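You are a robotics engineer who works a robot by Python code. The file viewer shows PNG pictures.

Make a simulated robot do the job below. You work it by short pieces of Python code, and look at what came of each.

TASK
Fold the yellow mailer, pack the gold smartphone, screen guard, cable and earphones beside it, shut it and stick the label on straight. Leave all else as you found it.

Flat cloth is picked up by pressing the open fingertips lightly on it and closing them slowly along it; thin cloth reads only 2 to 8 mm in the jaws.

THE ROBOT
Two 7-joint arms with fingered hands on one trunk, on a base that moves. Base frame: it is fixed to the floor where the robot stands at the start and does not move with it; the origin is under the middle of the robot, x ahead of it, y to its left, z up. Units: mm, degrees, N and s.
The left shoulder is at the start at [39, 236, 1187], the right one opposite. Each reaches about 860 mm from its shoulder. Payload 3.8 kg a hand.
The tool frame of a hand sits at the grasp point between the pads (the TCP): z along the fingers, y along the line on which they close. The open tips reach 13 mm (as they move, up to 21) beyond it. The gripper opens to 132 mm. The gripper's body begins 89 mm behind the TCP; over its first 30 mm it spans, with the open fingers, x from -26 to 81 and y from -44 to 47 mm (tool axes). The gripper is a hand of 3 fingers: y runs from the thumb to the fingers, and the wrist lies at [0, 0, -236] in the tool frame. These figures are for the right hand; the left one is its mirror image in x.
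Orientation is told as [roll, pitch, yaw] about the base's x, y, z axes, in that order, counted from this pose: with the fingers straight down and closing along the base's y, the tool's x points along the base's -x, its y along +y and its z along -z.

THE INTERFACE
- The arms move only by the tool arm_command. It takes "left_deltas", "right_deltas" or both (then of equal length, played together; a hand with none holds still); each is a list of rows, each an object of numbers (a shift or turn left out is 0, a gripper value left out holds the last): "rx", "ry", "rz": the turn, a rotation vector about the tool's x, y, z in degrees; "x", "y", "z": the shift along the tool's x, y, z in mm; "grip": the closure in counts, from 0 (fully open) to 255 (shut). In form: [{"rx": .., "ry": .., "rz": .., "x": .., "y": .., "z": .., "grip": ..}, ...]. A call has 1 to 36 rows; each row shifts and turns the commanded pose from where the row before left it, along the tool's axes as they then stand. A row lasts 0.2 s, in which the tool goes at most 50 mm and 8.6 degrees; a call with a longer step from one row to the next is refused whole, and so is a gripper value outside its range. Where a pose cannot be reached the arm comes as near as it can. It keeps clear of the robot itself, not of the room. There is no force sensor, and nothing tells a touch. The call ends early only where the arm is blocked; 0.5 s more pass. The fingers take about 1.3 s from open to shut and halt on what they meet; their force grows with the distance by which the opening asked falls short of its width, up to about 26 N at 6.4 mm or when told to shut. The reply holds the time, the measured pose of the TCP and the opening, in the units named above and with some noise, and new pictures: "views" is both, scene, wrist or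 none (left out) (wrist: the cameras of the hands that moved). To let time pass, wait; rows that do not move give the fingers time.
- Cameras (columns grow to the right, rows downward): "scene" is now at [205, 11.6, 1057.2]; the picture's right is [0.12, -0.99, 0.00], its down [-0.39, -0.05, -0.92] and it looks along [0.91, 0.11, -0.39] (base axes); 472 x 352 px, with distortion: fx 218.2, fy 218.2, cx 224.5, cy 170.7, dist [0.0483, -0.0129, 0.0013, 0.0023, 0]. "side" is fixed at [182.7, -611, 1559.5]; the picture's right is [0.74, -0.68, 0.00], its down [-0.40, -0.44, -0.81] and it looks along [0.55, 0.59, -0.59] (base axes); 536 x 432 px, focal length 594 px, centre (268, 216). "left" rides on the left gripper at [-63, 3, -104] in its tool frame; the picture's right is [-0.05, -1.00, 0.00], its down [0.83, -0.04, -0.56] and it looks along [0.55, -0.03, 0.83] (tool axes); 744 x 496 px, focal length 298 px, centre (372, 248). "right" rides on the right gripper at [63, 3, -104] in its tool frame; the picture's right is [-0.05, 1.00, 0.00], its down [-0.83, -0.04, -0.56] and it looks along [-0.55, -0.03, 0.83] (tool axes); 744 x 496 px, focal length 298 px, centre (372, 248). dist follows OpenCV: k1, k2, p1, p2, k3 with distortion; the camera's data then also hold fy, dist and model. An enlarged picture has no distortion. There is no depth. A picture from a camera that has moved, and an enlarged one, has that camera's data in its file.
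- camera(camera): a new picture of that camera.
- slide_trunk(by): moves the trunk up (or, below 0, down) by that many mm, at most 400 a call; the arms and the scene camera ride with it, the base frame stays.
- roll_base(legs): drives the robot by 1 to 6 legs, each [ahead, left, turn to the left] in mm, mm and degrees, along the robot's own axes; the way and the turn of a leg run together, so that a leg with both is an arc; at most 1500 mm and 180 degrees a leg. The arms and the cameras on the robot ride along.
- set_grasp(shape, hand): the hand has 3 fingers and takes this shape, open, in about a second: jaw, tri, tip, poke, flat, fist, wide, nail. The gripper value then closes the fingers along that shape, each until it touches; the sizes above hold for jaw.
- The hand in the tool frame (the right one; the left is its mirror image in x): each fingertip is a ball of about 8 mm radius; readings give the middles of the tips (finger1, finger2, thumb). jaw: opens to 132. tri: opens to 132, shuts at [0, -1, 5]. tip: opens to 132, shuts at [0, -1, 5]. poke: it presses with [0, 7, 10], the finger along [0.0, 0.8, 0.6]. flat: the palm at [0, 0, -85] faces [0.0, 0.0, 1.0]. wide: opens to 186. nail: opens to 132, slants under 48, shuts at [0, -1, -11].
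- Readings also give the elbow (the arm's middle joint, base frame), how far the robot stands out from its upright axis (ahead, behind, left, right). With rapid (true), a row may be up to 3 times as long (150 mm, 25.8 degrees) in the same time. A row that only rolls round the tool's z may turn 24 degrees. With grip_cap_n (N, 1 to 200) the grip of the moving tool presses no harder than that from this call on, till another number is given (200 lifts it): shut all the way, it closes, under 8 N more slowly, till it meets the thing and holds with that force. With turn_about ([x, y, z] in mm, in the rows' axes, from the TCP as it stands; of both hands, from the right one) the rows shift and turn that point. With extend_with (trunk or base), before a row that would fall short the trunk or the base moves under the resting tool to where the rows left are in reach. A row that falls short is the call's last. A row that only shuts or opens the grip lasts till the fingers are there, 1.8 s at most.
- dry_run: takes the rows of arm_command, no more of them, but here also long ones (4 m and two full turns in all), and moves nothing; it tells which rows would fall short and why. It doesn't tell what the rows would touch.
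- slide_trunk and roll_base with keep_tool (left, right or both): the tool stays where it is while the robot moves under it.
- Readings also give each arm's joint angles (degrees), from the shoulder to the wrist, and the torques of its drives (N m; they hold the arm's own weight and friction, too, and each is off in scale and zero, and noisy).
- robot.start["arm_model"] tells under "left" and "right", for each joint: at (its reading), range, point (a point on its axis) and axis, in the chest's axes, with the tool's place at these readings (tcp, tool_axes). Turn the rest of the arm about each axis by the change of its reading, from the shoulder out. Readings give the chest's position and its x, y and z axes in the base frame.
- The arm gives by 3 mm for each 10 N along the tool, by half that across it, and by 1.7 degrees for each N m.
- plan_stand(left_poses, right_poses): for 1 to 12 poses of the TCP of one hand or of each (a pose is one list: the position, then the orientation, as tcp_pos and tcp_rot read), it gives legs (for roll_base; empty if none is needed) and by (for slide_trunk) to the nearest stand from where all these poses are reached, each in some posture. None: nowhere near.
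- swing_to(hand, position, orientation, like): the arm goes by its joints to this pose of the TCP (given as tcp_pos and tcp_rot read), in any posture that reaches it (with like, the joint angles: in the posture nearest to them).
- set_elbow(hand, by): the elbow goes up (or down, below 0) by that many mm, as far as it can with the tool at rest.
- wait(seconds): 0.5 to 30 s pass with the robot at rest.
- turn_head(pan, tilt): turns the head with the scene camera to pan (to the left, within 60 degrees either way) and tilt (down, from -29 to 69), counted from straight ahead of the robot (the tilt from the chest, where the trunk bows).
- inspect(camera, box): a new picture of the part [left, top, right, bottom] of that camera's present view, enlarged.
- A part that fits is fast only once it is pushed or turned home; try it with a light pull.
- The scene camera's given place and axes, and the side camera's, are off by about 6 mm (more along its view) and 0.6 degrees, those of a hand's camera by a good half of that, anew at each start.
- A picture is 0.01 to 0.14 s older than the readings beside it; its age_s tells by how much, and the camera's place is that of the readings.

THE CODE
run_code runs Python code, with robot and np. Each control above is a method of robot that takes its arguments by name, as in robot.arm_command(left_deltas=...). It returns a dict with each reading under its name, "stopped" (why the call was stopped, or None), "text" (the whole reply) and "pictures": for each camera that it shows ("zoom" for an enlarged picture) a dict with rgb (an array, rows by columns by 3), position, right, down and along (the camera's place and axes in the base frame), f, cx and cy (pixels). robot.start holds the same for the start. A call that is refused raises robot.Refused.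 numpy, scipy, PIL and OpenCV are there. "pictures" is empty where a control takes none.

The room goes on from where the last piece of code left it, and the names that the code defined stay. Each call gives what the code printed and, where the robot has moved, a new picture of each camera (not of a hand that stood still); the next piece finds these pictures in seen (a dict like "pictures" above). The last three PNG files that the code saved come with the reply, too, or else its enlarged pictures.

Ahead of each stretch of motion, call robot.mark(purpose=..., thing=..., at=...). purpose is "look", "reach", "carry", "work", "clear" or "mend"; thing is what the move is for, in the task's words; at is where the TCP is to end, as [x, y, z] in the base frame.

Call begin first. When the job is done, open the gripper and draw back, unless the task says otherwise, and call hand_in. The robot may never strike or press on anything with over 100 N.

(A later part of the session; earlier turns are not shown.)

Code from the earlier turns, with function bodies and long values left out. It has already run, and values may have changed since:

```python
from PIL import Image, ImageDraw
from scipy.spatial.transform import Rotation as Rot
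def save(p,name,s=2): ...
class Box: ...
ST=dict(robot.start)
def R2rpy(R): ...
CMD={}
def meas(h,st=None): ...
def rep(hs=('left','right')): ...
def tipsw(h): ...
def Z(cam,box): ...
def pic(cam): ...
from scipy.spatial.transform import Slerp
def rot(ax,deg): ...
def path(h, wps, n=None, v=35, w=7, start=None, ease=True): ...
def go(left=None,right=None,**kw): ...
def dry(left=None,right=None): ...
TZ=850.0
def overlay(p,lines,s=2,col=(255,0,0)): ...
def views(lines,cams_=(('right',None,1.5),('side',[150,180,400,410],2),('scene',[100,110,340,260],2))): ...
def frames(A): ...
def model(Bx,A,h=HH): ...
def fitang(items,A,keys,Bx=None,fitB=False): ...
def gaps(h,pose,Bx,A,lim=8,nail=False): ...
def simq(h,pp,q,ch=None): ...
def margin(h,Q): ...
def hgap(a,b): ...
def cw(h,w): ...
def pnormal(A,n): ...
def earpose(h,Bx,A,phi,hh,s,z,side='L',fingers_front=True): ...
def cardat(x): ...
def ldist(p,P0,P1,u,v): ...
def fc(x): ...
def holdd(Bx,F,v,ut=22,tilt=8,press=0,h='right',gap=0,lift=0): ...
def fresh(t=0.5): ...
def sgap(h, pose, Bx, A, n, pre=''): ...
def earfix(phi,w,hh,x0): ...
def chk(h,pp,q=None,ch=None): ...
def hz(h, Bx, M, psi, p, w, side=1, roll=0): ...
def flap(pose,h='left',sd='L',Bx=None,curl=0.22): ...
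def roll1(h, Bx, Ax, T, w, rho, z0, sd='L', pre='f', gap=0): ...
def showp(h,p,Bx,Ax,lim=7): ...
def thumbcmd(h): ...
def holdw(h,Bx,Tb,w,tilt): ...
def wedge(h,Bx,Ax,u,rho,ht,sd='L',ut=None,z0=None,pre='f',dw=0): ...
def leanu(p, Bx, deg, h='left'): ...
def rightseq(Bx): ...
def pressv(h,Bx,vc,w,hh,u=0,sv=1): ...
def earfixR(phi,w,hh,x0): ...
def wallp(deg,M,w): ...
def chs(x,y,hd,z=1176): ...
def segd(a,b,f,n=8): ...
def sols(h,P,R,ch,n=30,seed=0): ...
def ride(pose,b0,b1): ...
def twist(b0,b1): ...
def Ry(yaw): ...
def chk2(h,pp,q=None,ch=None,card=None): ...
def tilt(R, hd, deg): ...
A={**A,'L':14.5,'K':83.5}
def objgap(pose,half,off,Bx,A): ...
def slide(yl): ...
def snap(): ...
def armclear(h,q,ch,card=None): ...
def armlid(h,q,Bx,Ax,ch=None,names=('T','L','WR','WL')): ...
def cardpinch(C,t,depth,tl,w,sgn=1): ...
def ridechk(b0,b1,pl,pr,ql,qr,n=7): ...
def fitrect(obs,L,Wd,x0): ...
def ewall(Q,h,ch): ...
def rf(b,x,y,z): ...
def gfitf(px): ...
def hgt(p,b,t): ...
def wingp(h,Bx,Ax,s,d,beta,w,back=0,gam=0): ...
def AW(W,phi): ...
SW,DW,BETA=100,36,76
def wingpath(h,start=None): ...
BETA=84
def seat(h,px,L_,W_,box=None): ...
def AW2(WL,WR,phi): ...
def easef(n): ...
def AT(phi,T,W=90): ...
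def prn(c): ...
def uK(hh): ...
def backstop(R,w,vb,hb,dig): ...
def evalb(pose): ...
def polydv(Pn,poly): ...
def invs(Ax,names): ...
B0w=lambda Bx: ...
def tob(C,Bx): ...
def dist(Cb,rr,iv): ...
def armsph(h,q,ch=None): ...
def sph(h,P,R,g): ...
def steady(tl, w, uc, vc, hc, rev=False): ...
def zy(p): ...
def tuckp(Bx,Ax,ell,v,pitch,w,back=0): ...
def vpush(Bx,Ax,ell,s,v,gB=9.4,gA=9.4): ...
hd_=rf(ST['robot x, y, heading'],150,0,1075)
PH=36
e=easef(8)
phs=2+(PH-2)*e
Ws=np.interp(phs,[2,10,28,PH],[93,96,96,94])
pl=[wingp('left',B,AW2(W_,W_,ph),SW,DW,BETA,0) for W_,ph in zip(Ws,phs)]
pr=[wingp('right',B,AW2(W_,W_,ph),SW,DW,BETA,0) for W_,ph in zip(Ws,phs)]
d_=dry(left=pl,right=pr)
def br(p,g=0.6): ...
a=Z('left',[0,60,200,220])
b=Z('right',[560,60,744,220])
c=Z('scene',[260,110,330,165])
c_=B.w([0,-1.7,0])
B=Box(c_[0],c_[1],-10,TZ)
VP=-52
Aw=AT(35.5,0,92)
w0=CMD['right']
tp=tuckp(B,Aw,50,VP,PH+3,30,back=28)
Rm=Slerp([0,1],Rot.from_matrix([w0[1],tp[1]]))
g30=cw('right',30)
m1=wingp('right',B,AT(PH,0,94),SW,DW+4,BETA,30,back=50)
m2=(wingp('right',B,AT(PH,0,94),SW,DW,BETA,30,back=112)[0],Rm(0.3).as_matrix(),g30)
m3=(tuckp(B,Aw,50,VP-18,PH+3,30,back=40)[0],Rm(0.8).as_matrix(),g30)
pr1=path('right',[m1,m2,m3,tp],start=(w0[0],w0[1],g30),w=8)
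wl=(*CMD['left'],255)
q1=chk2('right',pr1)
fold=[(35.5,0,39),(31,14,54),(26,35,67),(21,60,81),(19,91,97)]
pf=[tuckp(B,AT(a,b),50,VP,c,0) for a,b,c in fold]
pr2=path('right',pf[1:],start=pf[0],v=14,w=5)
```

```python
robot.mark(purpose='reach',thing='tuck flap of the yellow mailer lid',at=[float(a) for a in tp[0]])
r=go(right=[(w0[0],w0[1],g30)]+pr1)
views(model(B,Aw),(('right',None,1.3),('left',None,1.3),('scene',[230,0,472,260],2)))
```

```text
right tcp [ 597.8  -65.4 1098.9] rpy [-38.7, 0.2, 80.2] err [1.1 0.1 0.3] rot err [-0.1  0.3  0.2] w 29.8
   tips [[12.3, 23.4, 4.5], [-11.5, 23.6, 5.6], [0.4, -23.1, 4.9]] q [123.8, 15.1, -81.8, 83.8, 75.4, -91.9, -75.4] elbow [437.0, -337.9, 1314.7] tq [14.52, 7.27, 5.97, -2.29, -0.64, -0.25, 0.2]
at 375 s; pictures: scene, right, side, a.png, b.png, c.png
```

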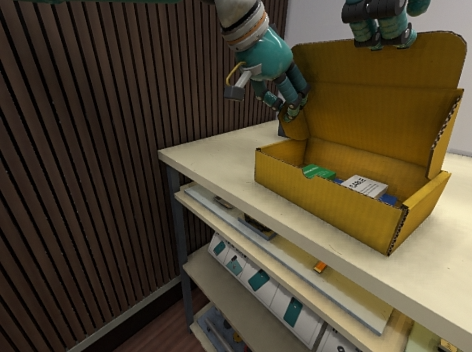

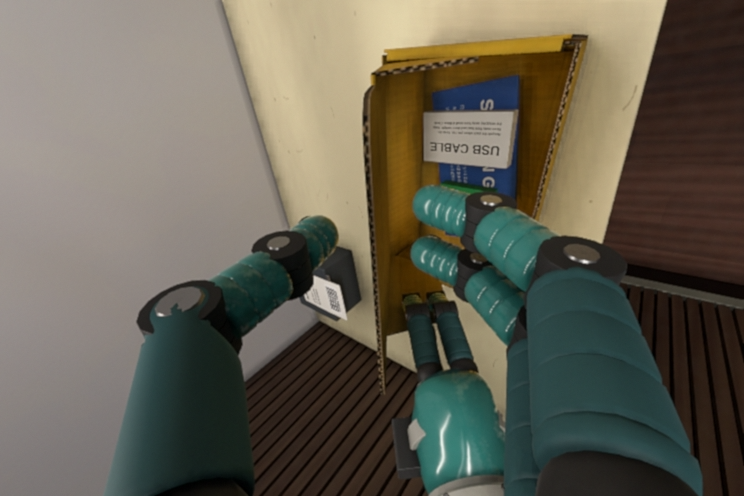

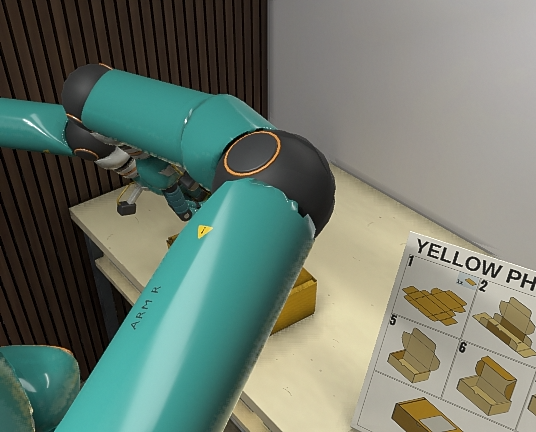

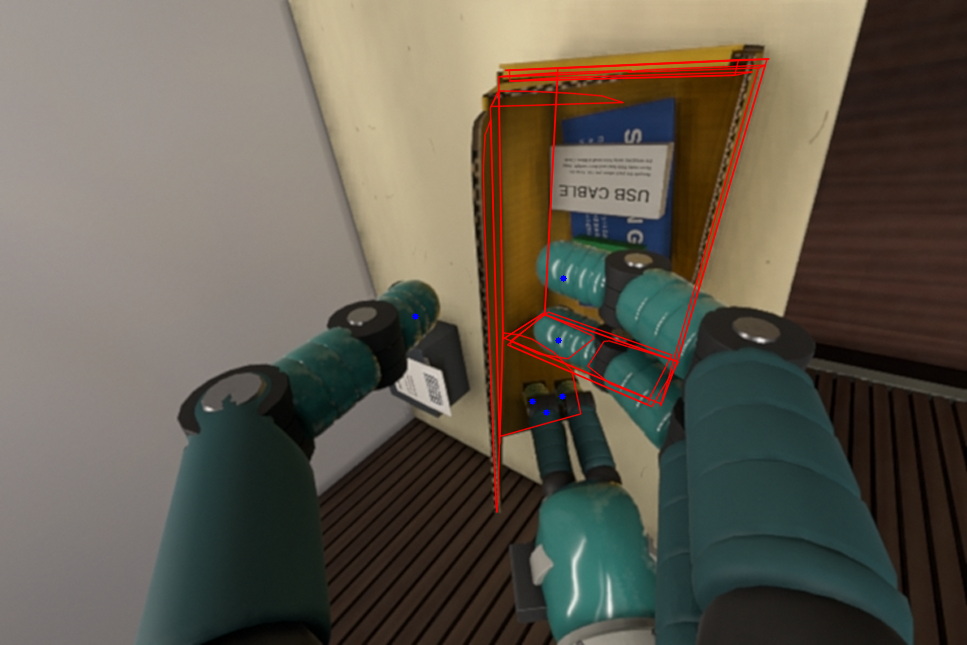

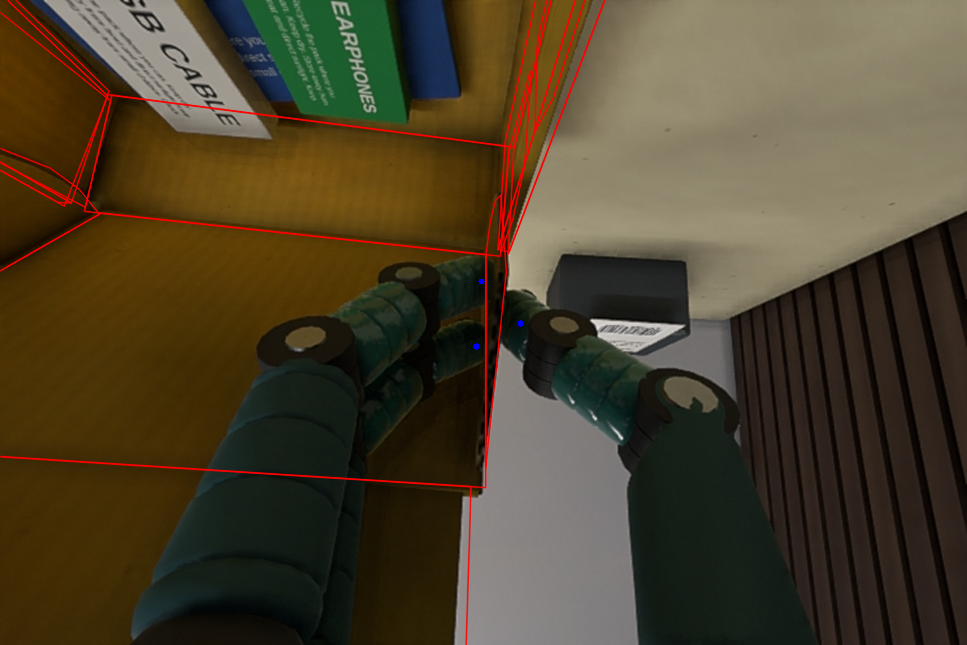

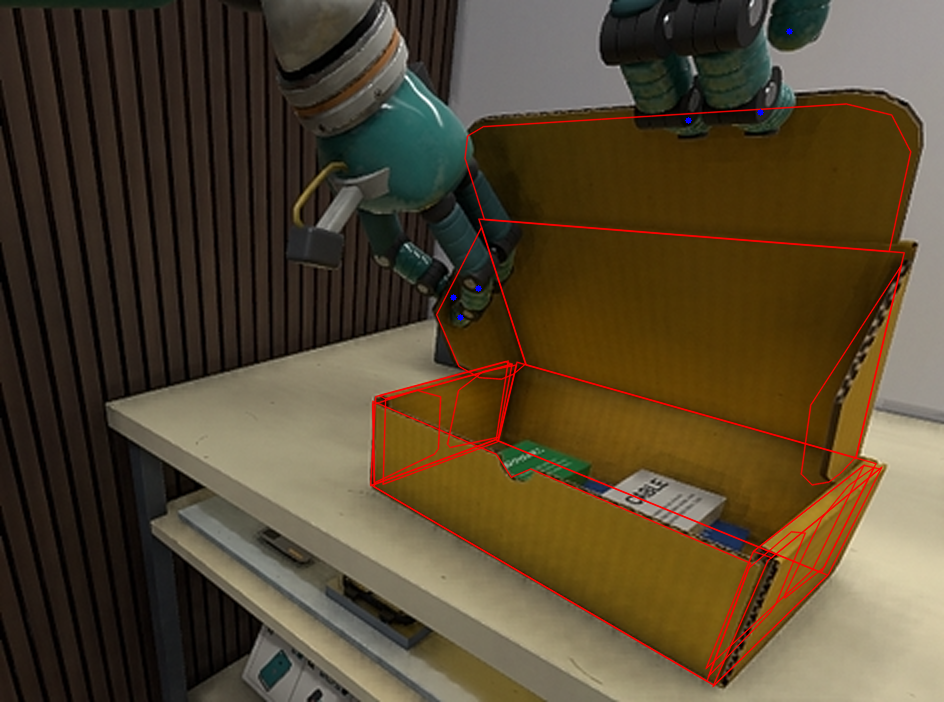

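```python
Aw=AT(34.4,0,88)
t0_=tuckp(B,Aw,49,VP,38,0)
robot.mark(purpose='reach',thing='tuck flap of the yellow mailer lid',at=[float(a) for a in t0_[0]])
r=go(right=path('right',[(t0_[0],t0_[1],cw('right',22))],n=3)+[t0_])
# left: plan
l0=CMD['left'];gl30=cw('left',30)
sp=steady(33,88,-5,117,81)
upv=B.R@np.array([0,12,22.])
Rm=Slerp([0,1],Rot.from_matrix([l0[1],sp[1]]))
k1=wingp('left',B,AT(PH,0,94),SW,DW+40,BETA,30,back=22)
k2=(B.w([-62,135,128]),Rm(0.2).as_matrix(),gl30)
k3=(B.w([-38,168,122]),Rm(0.6).as_matrix(),cw('left',55))
pl1=path('left',[k1,k2,k3,(sp[0]+upv,sp[1],sp[2])],start=(l0[0],l0[1],gl30),w=8)
for p_ in pl1: print(np.round(B.b(p_[0])),gaps('left',p_,B,Aw,14),hgap(p_,t0_))
Q,E,em=simq('left',pl1,np.array(ST['left_joint angles']));print(ewall(Q,'left',None),margin('left',Q),np.round(E).tolist())
views(model(B,Aw),(('right',None,1.3),))
```

```text
right tcp [ 619.5  -69.8 1077.9] rpy [-37.5, 0.0, 80.0] err [ 1.9 -0.6 -0.3] rot err [ 0.1  0.5 -0. ] w 0.2
   tips [[12.6, 8.3, 5.3], [-12.1, 8.1, 4.3], [-0.3, -6.3, 3.6]] q [121.0, 15.0, -83.1, 81.0, 73.8, -89.2, -77.7] elbow [445.0, -339.0, 1297.3] tq [15.08, 6.81, 6.51, -2.82, -0.8, -0.26, 0.1]
[-41. 100. 129.] {'WL': (8, 'th tip')} 80
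[-59.  99. 126.] {} 88
[-60. 107. 126.] {} 97
[-62. 123. 127.] {'WL': (14, 'f2 tip')} 113
[-62. 136. 128.] {} 128
[-60. 144. 128.] {} 139
[-56. 153. 127.] {} 152
[-50. 160. 125.] {} 164
[-44. 166. 124.] {} 176
[-38. 168. 122.] {} 185
[-32. 167. 120.] {} 189
[-26. 164. 117.] {} 192
[-20. 158. 113.] {} 192
[-14. 151. 110.] {} 192
[ -9. 144. 107.] {} 189
[ -4. 136. 104.] {} 182
22 (15, 4) [[285.0, 335.0, 1180.0], [272.0, 340.0, 1186.0], [258.0, 345.0, 1198.0], [243.0, 349.0, 1213.0], [235.0, 350.0, 1221.0], [236.0, 350.0, 1221.0], [242.0, 349.0, 1214.0], [253.0, 347.0, 1202.0], [269.0, 341.0, 1189.0], [288.0, 333.0, 1177.0], [308.0, 322.0, 1168.0], [329.0, 309.0, 1161.0], [349.0, 294.0, 1156.0], [368.0, 277.0, 1153.0], [385.0, 260.0, 1152.0], [399.0, 244.0, 1152.0]]
at 378 s; pictures: scene, right, side, a.png
```

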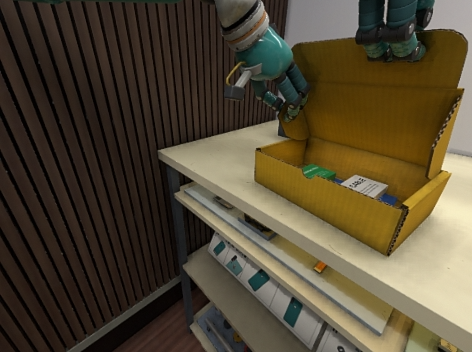

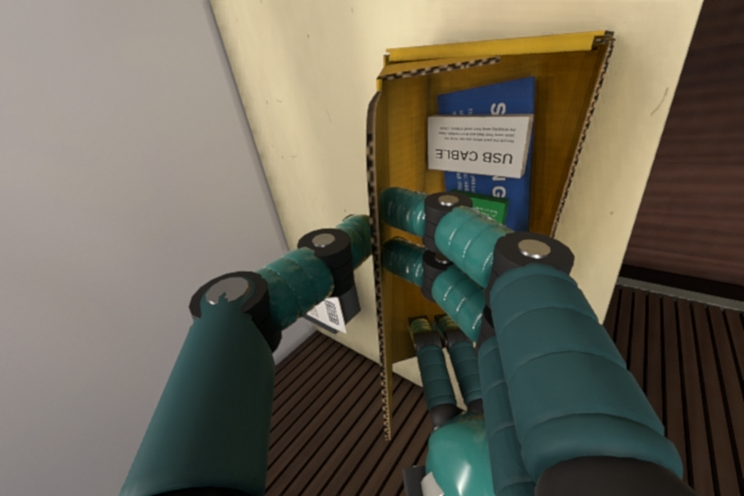

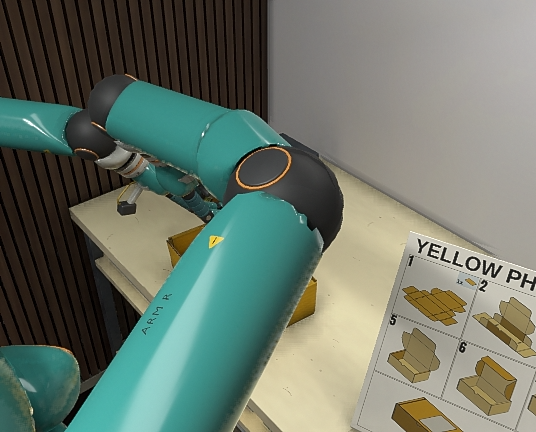

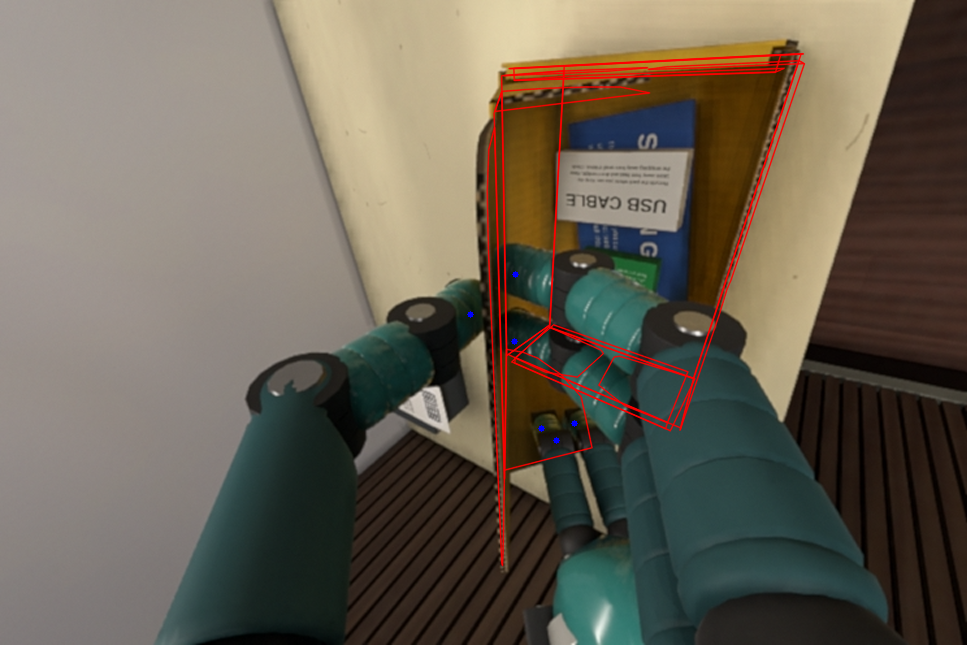

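```python
R1=rot(B.R[:,1],11)@l0[1]
Rm=Slerp([0,1],Rot.from_matrix([R1,sp[1]]))
k1=(B.w([-52,100,118]),R1,gl30)
k2=(B.w([-56,138,120]),Rm(0.22).as_matrix(),gl30)
k3=(B.w([-30,165,118]),Rm(0.62).as_matrix(),cw('left',55))
print(np.round(R2rpy(R1)))
pl1=path('left',[k1,k2,k3,(sp[0]+upv,sp[1],sp[2])],start=(l0[0],l0[1],gl30),w=8)
for p_ in pl1: print(np.round(B.b(p_[0])),gaps('left',p_,B,Aw,14),hgap(p_,t0_))
Q,E,em=simq('left',pl1,np.array(ST['left_joint angles']));print(ewall(Q,'left',None),margin('left',Q),np.round(E).tolist())
qr=np.array(ST['right_joint angles']);Cr,rr_=armsph('right',qr)
print([round((np.linalg.norm(armsph('left',q)[0][:,None]-Cr[None],axis=2)-80).min()) for q in Q])
dry(left=pl1)
```

```text
[  2.  31. 175.]
[-36. 100. 124.] {'WL': (9, 'th tip')} 71
[-52. 100. 118.] {} 68
[-53. 107. 118.] {} 87
[-55. 122. 119.] {'WL': (7, 'f2 tip')} 113
[-56. 136. 120.] {'WL': (10, 'f2 tip')} 128
[-55. 144. 120.] {'WL': (14, 'f2 tip')} 138
[-50. 151. 120.] {} 149
[-44. 157. 119.] {} 160
[-37. 162. 119.] {} 170
[-31. 165. 118.] {} 180
[-26. 165. 117.] {} 186
[-21. 162. 115.] {} 189
[-16. 157. 112.] {} 190
[-12. 150. 109.] {} 191
[ -8. 143. 106.] {} 188
[ -4. 136. 104.] {} 182
28 (21, 6) [[299.0, 328.0, 1179.0], [302.0, 326.0, 1183.0], [290.0, 332.0, 1190.0], [275.0, 338.0, 1198.0], [265.0, 342.0, 1203.0], [263.0, 343.0, 1202.0], [267.0, 342.0, 1197.0], [277.0, 338.0, 1187.0], [291.0, 332.0, 1177.0], [306.0, 323.0, 1168.0], [323.0, 313.0, 1161.0], [340.0, 300.0, 1155.0], [357.0, 287.0, 1151.0], [373.0, 272.0, 1148.0], [387.0, 257.0, 1147.0], [399.0, 243.0, 1147.0]]
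[87, 83, 102, 129, 157, 176, 195, 212, 227, 239, 248, 254, 258, 255, 247, 238]
every row is in reach
left fingertips at the last pose, as now bent (base frame): [[675.0, 120.0, 943.0], [668.0, 102.0, 957.0], [684.0, 108.0, 952.0]]
at 378 s; pictures: scene, side
```

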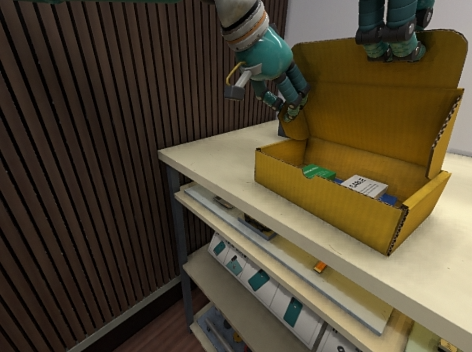

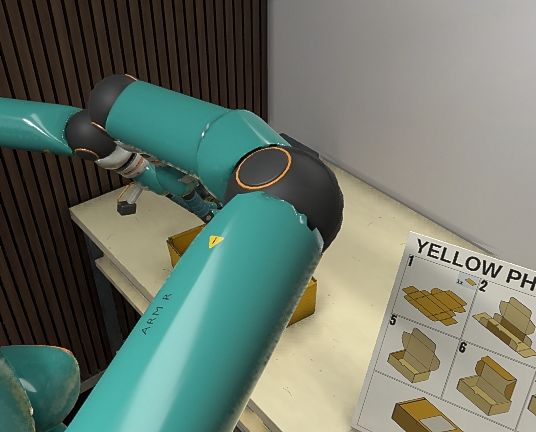

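```python
k1=(B.w([-55,100,118]),R1,gl30)
k2=(B.w([-58,138,120]),Rm(0.25).as_matrix(),gl30)
pl1=path('left',[k1,k2,k3,(sp[0]+upv,sp[1],sp[2])],start=(l0[0],l0[1],gl30),w=8)
robot.mark(purpose='reach',thing='left wall of the yellow mailer, to steady it',at=[float(a) for a in sp[0]])
r=go(left=[(l0[0],l0[1],gl30)]+pl1)
views(model(B,Aw),(('left',None,1.3),('scene',[230,40,400,220],2)))
```

```text
left tcp [675.6 112.7 953.1] rpy [-3.9, 32.6, 72.5] err [-0.   0.7 -0.4] rot err [0.2 0.2 0.1] w 87.1
   tips [[-11.2, 52.2, 5.8], [12.3, 51.9, 4.8], [-0.1, -52.7, 5.5]] q [74.3, 57.9, -51.1, 50.7, -68.6, 94.2, -8.4] elbow [399.8, 239.2, 1144.4] tq [16.43, 8.93, 6.43, 1.47, 0.46, 0.12, 0.15]
at 383 s; pictures: scene, left, side, a.png, b.png
```

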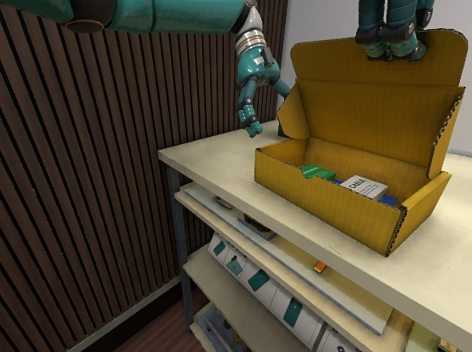

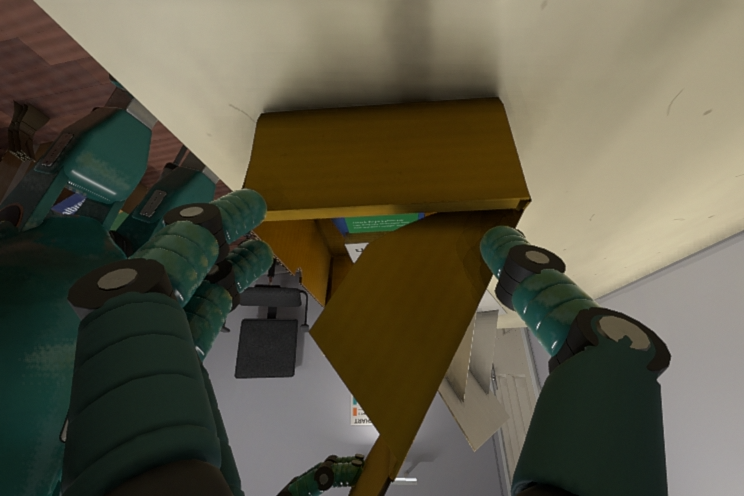

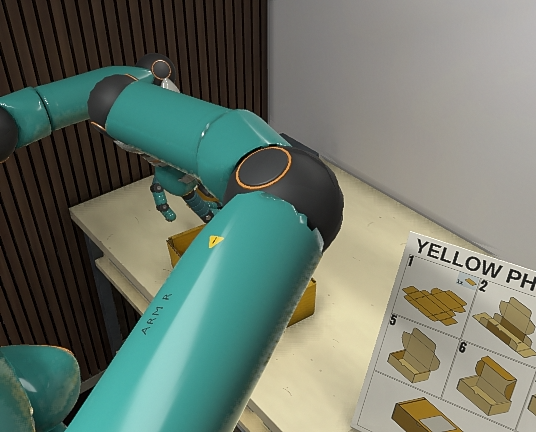

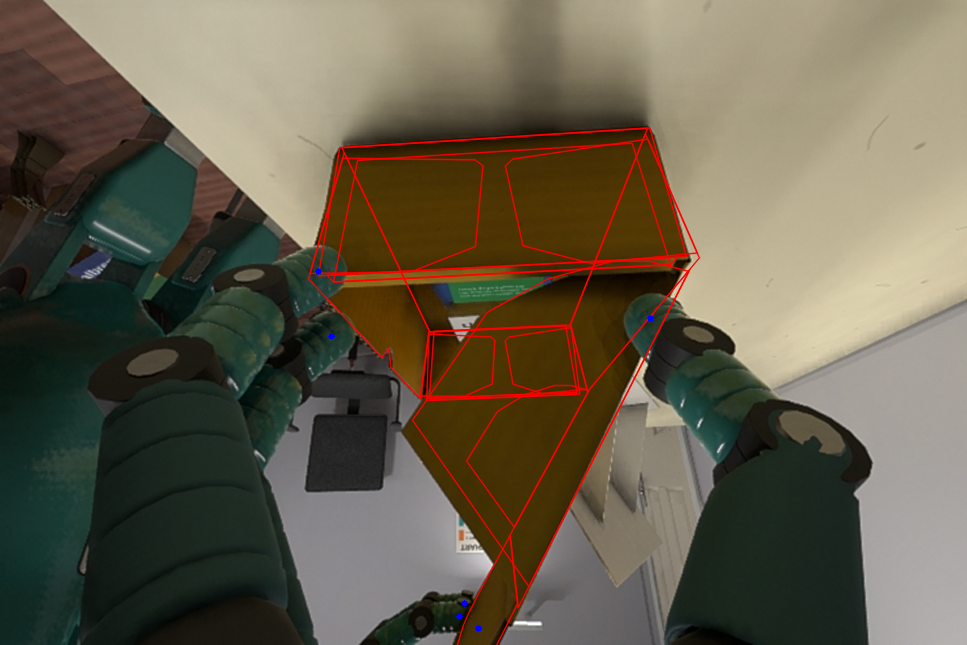

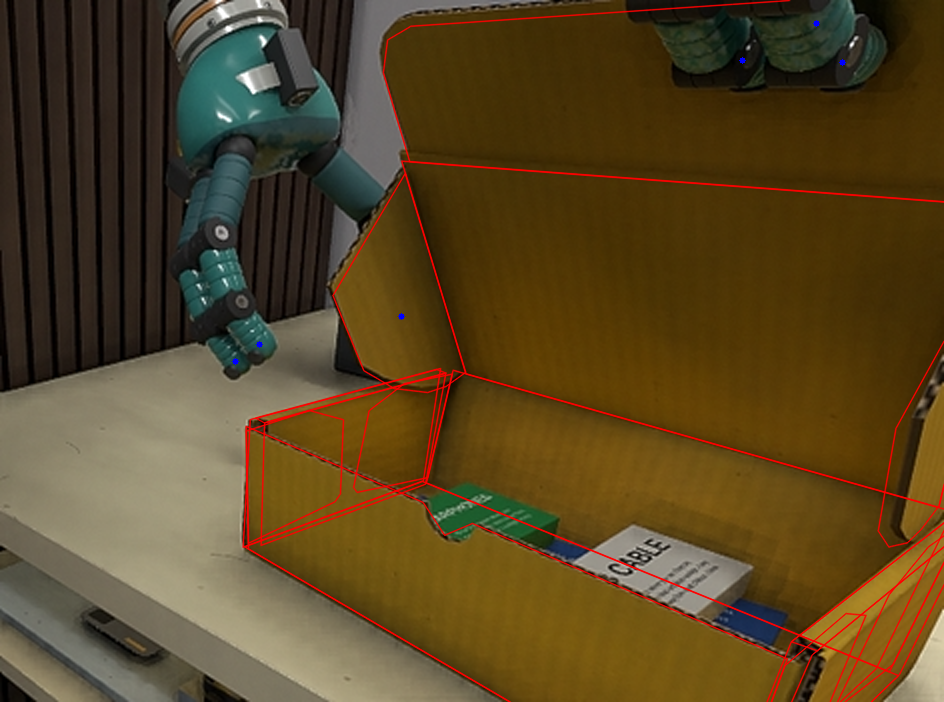

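```python
sp=steady(33,88,-5,117,77.5)
s1=steady(33,88,-5,117.5,86)
r=go(left=path('left',[s1,sp],n=4))
print(np.round([B.b(t) for t in tipsw('left')],1))
views(model(B,Aw),(('left',None,1.3),('scene',[230,90,330,170],2)))
```

```text
left tcp [675.2  99.4 931.2] rpy [-4.0, 32.9, 72.3] err [ 1.6 -0.7  3.2] rot err [-0.1  0.2 -0.1] w 87.8
   tips [[-11.2, 52.2, 5.8], [12.3, 51.9, 4.8], [0.4, -54.4, 4.2]] q [72.3, 56.7, -51.3, 52.1, -68.9, 91.5, -8.0] elbow [397.7, 237.7, 1133.1] tq [12.96, 7.16, 4.19, 1.41, -0.32, -0.05, 0.01]
[[-53.2 135.2  67.2]
 [-55.5 116.1  80.8]
 [ 51.4 116.2  81.1]]
at 384 s; pictures: scene, left, side, a.png, b.png
```

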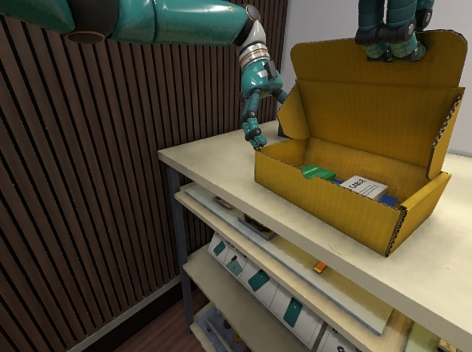

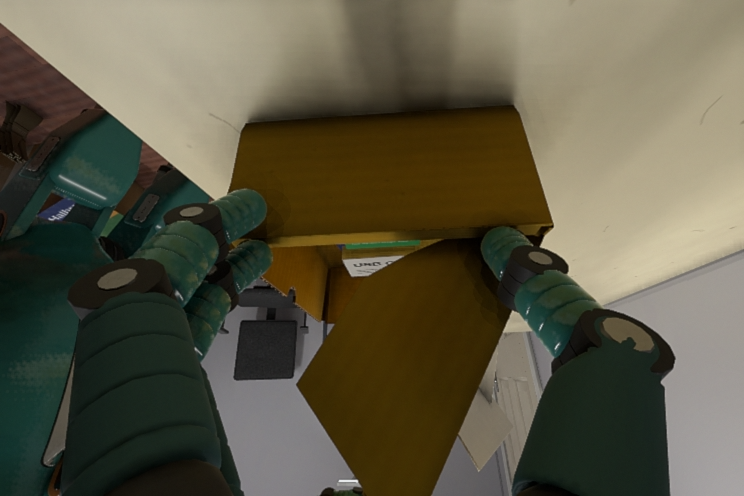

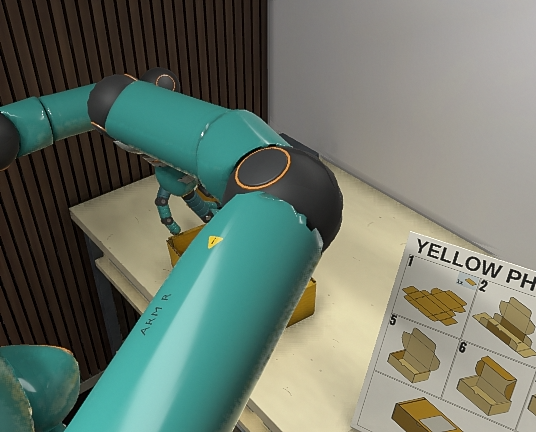

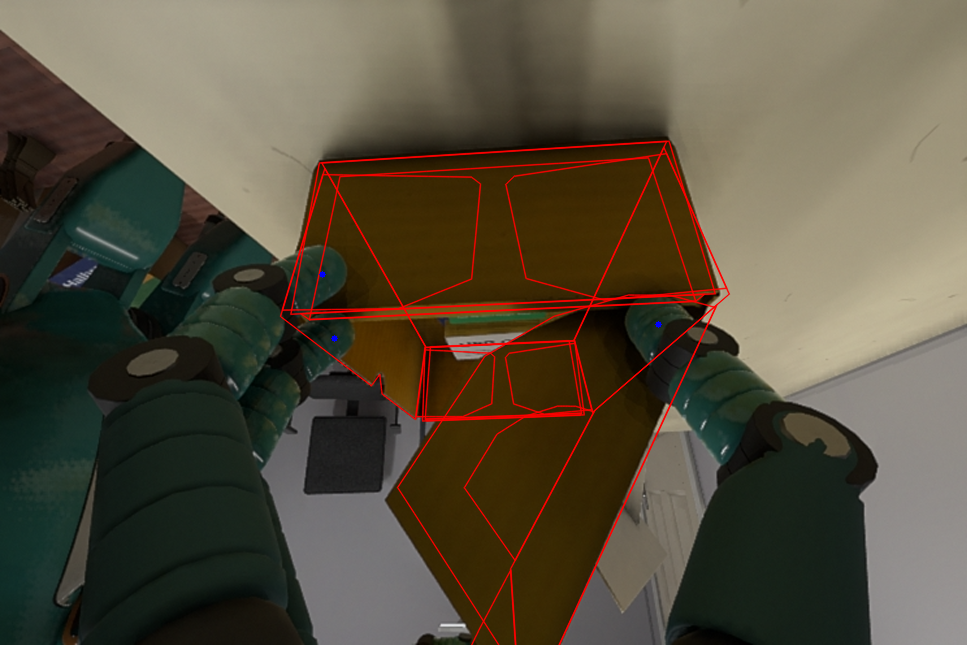

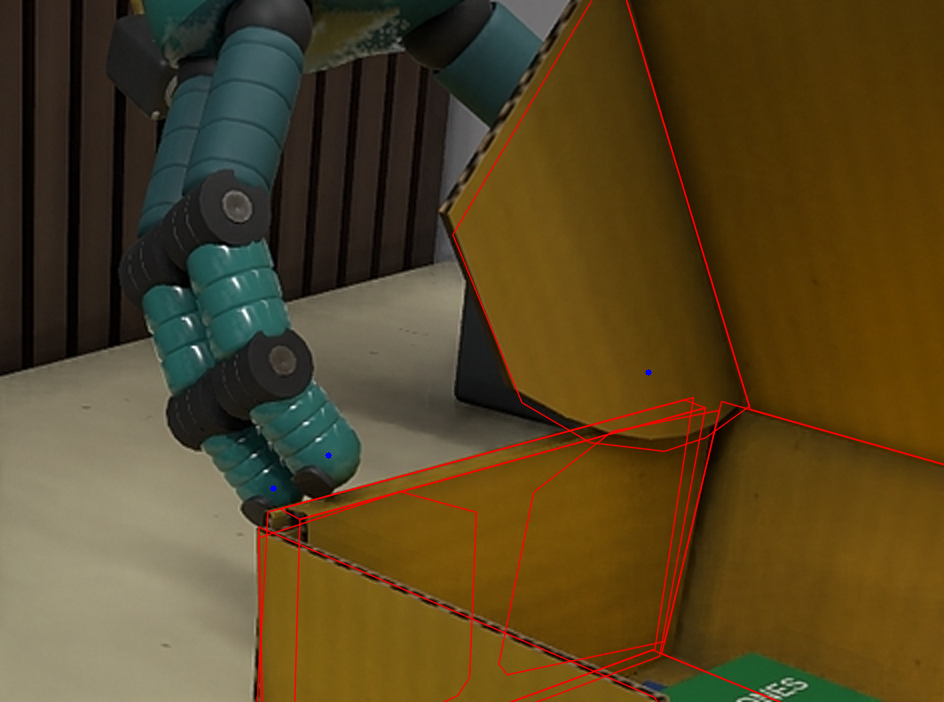

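```python
A['K']=86.0
r0=CMD['right'];Pm=meas('right')[0]
print(np.round(B.b(Pm)),np.round(B.b(tuckp(B,AT(33,0),49,VP,38,0)[0])),np.round(B.b(r0[0])))
fold=[(45,5,52),(57,12,76),(50,34,87),(40,60,93),(30,88,98)]
pf=[tuckp(B,AT(a,b),49,VP,c,0) for a,b,c in fold]
print([np.round(B.b(p_[0])).tolist() for p_ in pf])
pr2=path('right',pf,v=18,w=5.5)
q2=chk2('right',pr2)
Q,E,em=simq('right',pr2,np.array(ST['right_joint angles']))
print([round(min(np.linalg.norm(armsph('right',q)[0]-hd_,axis=1))) for q in Q]);print(np.round(Q[:,5]))
dry(right=pr2)
print(ST['head pan, tilt'],pic('scene')['position'])
```

```text
[-30. -53. 229.] [-29. -52. 231.] [-30. -52. 228.]
[[-63.0, -52.0, 202.0], [-91.0, -52.0, 164.0], [-84.0, -52.0, 165.0], [-66.0, -52.0, 168.0], [-41.0, -52.0, 167.0]]
right n 14 err 0.0 margin (3, 6) arm-card [199, 199, 199, 199, 199, 199, 199, 199, 199, 199, 199, 199, 199, 199] q [ 120.  -14. -122.   81.   39. -110.  -36.] elbow [ 392. -216. 1214.]
[281, 264, 245, 226, 206, 187, 172, 162, 155, 151, 150, 152, 154, 157]
[ -90.  -91.  -93.  -95.  -97. -100. -103. -106. -108. -110. -111. -111.
 -111. -110.]
every row is in reach
right fingertips at the last pose, as now bent (base frame): [[611.0, -81.0, 1010.0], [615.0, -58.0, 1010.0], [609.0, -69.0, 1024.0]]
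[44.9, 25.9] [ 288.77925739 -131.85843894 1065.52088745]
at 384 s; pictures: scene, side
```

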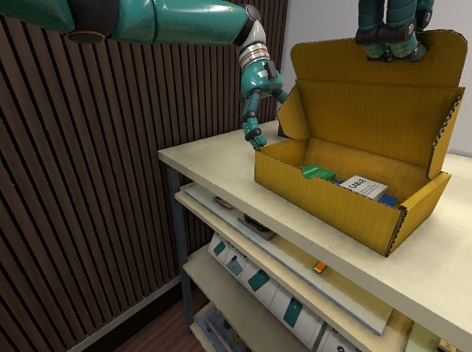

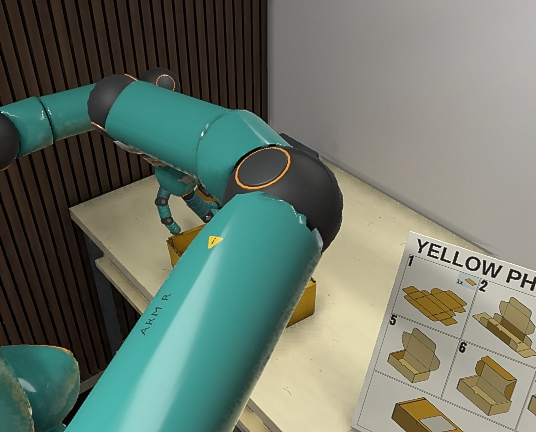

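```python
fold=[(45,5,52),(57,12,74),(50,34,84),(40,60,91),(30,88,97)]
pf=[tuckp(B,AT(a,b),49,VP,c,0) for a,b,c in fold]
pr2=path('right',pf[:3],v=16,w=5.5)
robot.mark(purpose='work',thing='crease the tuck flap of the yellow mailer lid',at=[float(a) for a in pf[-1][0]])
r=go(right=pr2);rep(('left',))
views(model(B,AT(50,34,88)),(('right',None,1.3),('left',None,1.3)))
```

```text
right tcp [ 563.5  -62.5 1015.6] rpy [-83.7, -0.1, 80.2] err [-1.3 -2.6  0.8] rot err [0.2 0.3 0.2] w 0.0
   tips [[12.3, 6.5, 4.1], [-12.6, 7.2, 3.7], [-0.8, -8.0, 4.2]] q [129.2, -10.9, -113.5, 91.3, 53.1, -104.4, -33.5] elbow [381.5, -212.4, 1264.3] tq [10.59, 8.58, 3.22, -3.81, -1.06, -0.09, 0.16]
left tcp [675.4  99.8 931. ] rpy [-4.2, 32.7, 72.4] err [ 1.8 -0.3  3. ] rot err [ 0.1 -0.   0.2] w 89.4
   tips [[-11.2, 52.2, 5.8], [12.2, 52.5, 6.4], [0.4, -54.4, 4.2]] q [72.2, 57.0, -51.2, 52.5, -68.9, 91.2, -7.8] elbow [400.9, 238.9, 1132.2] tq [13.19, 6.96, 4.8, 1.77, 0.13, 0.36, 0.1]
at 386 s; pictures: scene, right, side, a.png, b.png
```

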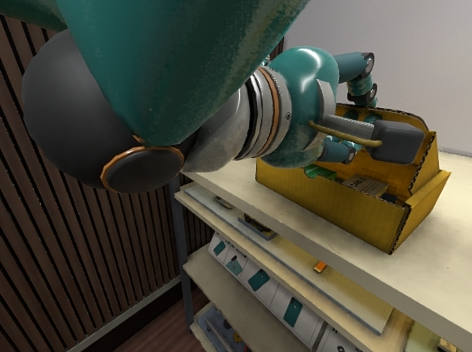

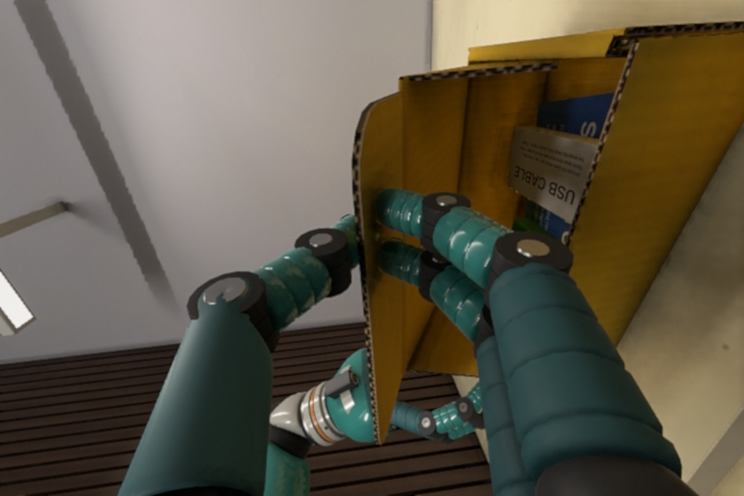

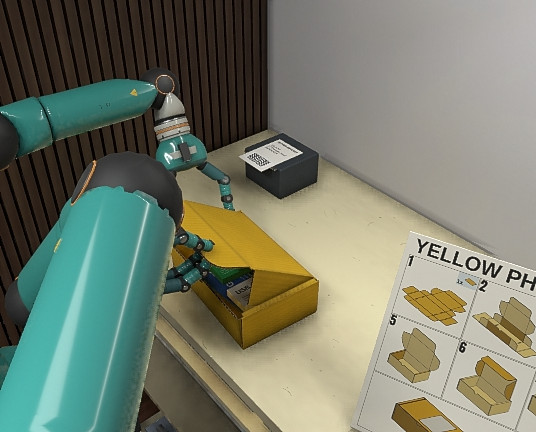

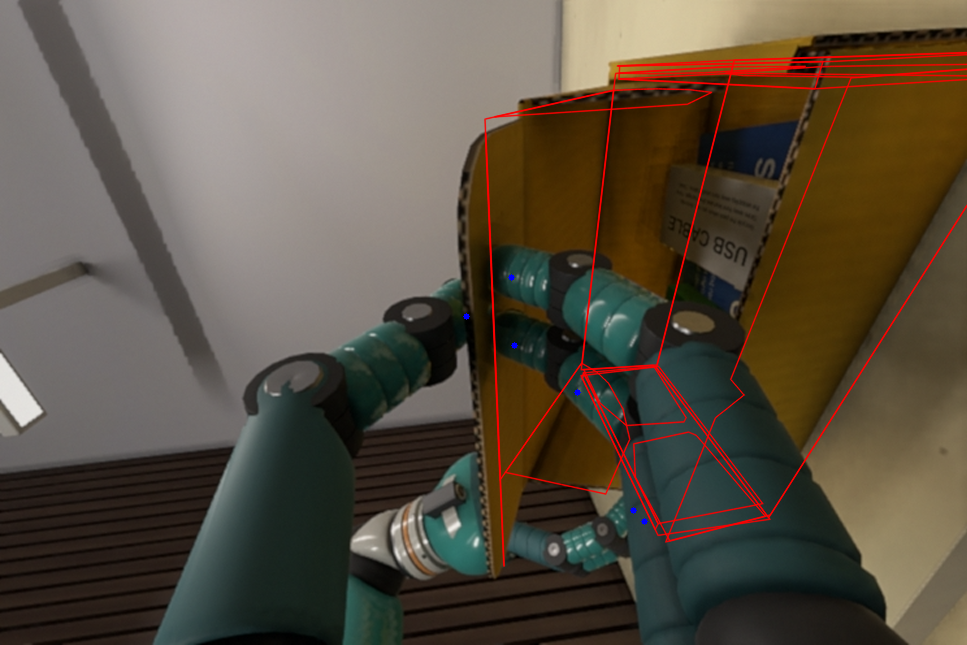

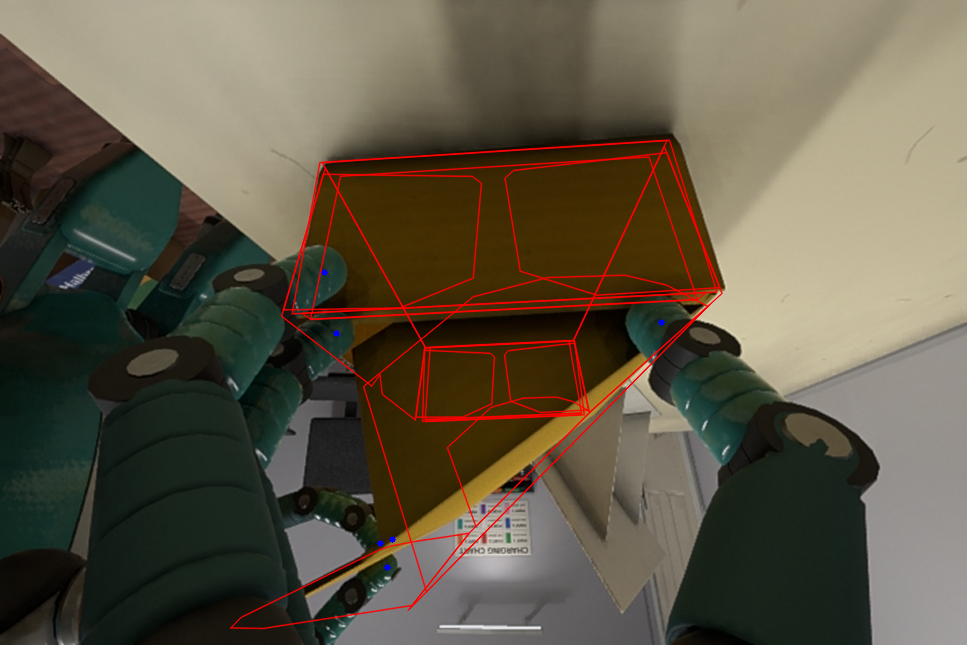

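```python
ps=Z('side',[170,190,330,360]);prr=pic('right');pll=pic('left')
Image.fromarray(overlay(ps,model(B,AT(56,12,88)),2)).save('a.png')
save(ps,'b.png',2);save(br(prr,0.75),'c.png',1.5)
```

```text
at 386 s; pictures: a.png, b.png, c.png
```

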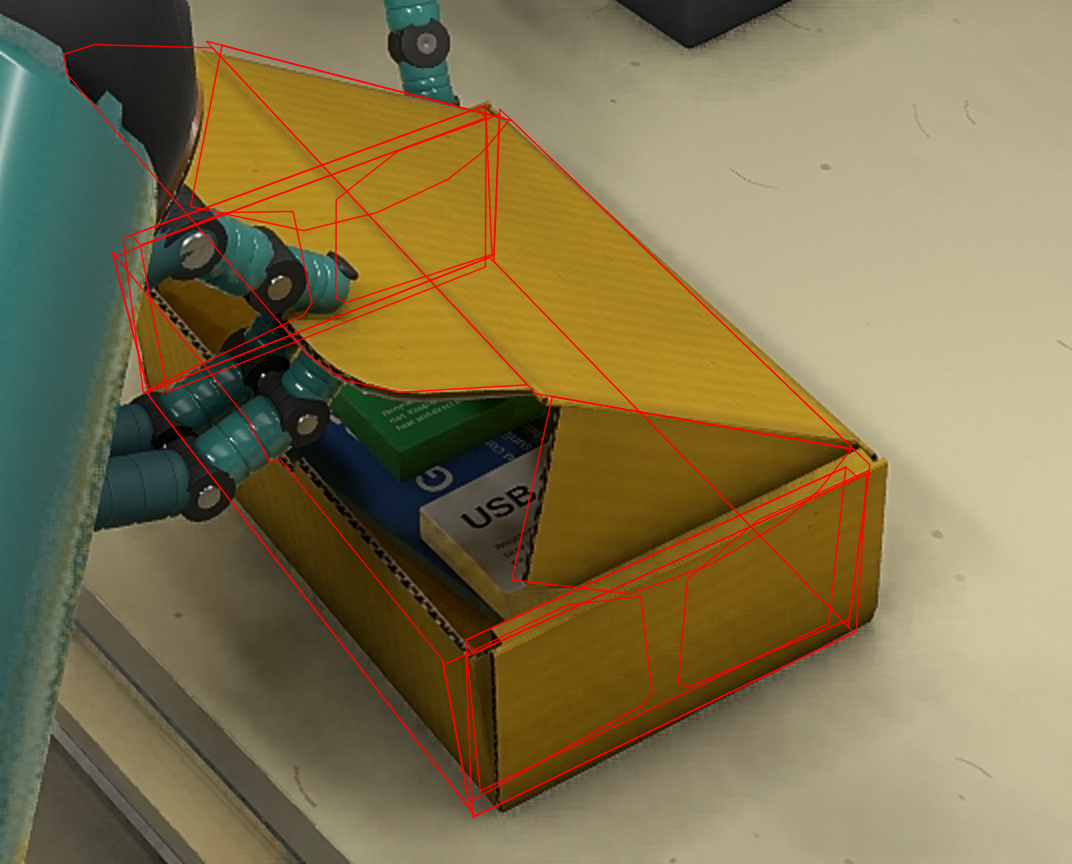

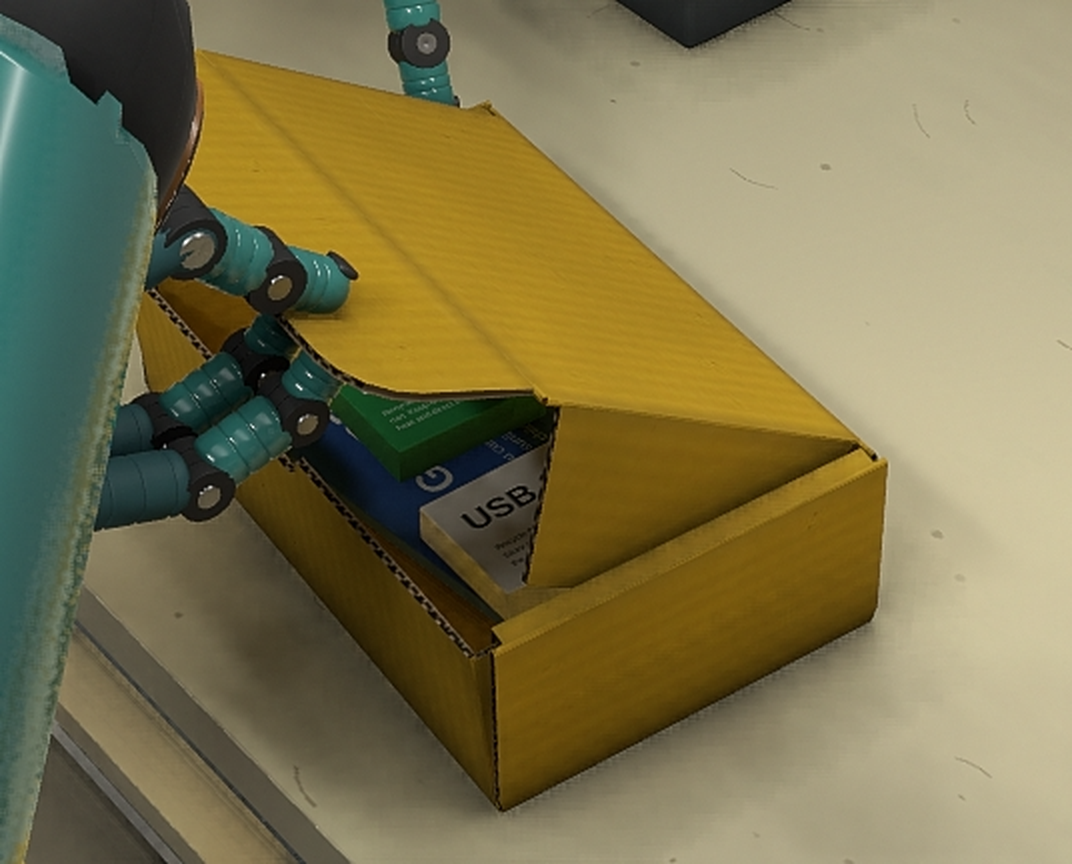

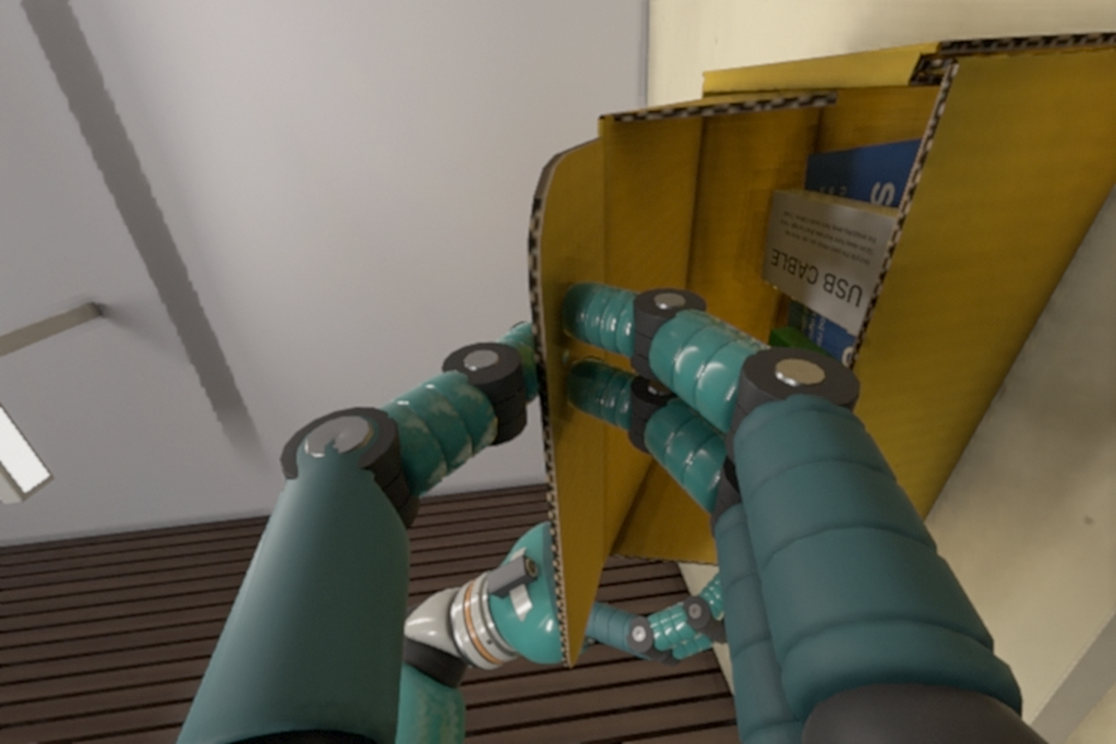

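```python
it=[(ps,499/2,811/2,('SR',-72,-116,-1)),(ps,877/2,617/2,('SR',72,-116,-1)),(ps,887/2,462/2,('SR',72,-185.7,0)),(ps,494/2,649/2,('SR',-72,-185.7,0)),
(ps,858/2,441/2,('L',139.8,-104.5,0)),(ps,548/2,400/2,('L',278.5,-104.5,0)),(ps,200/2,49/2,('L',278.5,104.5,0)),(ps,526/2,584/2,('WR',251,-165,0)),(ps,492/2,102/2,('SL',72,185.7,0)),
(prr,602/1.5,118/1.5,('L',278.5,-104.5,0)),(prr,836/1.5,99/1.5,('WR',251,-165)),(prr,704/1.5,72/1.5,('SR',72,-185.7,0)),(prr,953/1.5,64/1.5,('F',-140,-113)),(prr,566/1.5,667/1.5,('T',336,93)),(prr,537/1.5,215/1.5,('T',341,-80)),
(pll,672/1.3,135/1.3,('SL',72,116,-1)),(pll,323/1.3,163/1.3,('SL',-72,116,-1))]
A2,B2=fitang(it,AT(56,12,88),['K','L','T','WR','F','SR'],fitB=True)
Ti=np.linalg.inv(frames(A2)['T'])
print([np.round((Ti@np.r_[B2.b(t),1])[:3]-[278.5,0,0],1) for t in tipsw('right')],'phi',A2['K']+A2['L']-90)
print([np.round(B2.b(t),1) for t in tipsw('left')])
Image.fromarray(overlay(ps,model(B2,A2),2)).save('a.png');Image.fromarray(overlay(prr,model(B2,A2),1.5)).save('b.png')
```

```text
{'K': np.float64(90.2), 'L': np.float64(56.2), 'T': np.float64(8.9), 'WR': np.float64(89.9), 'F': np.float64(86.2), 'SR': np.float64(91.6), 'x': np.float64(659.8), 'y': np.float64(-27.3), 'yaw': np.float64(-7.9)} [ 3.9  3.7  2.1  3.   0.4  0.1  1.9  1.9  2.3  0.6  2.3 -0.8  0.5  0.7
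  1.1  0.9 -2.5  0.9 -1.3 -0.1  1.4  1.2  0.7  2.5 -0.1 -1.7  1.6  0.5
 -1.7 12.8 -0.6  0.9  0.3  2.9]
[array([ 44. , -60.4,   9. ]), array([ 43.4, -35.5,   9.4]), array([ 48.1, -47.4,  -5. ])] phi 56.33164437650049
[array([-52.1, 141. ,  66.9]), array([-55.8, 121.3,  79. ]), array([ 51.7, 118.4,  81. ])]
at 386 s; pictures: a.png, b.png
```

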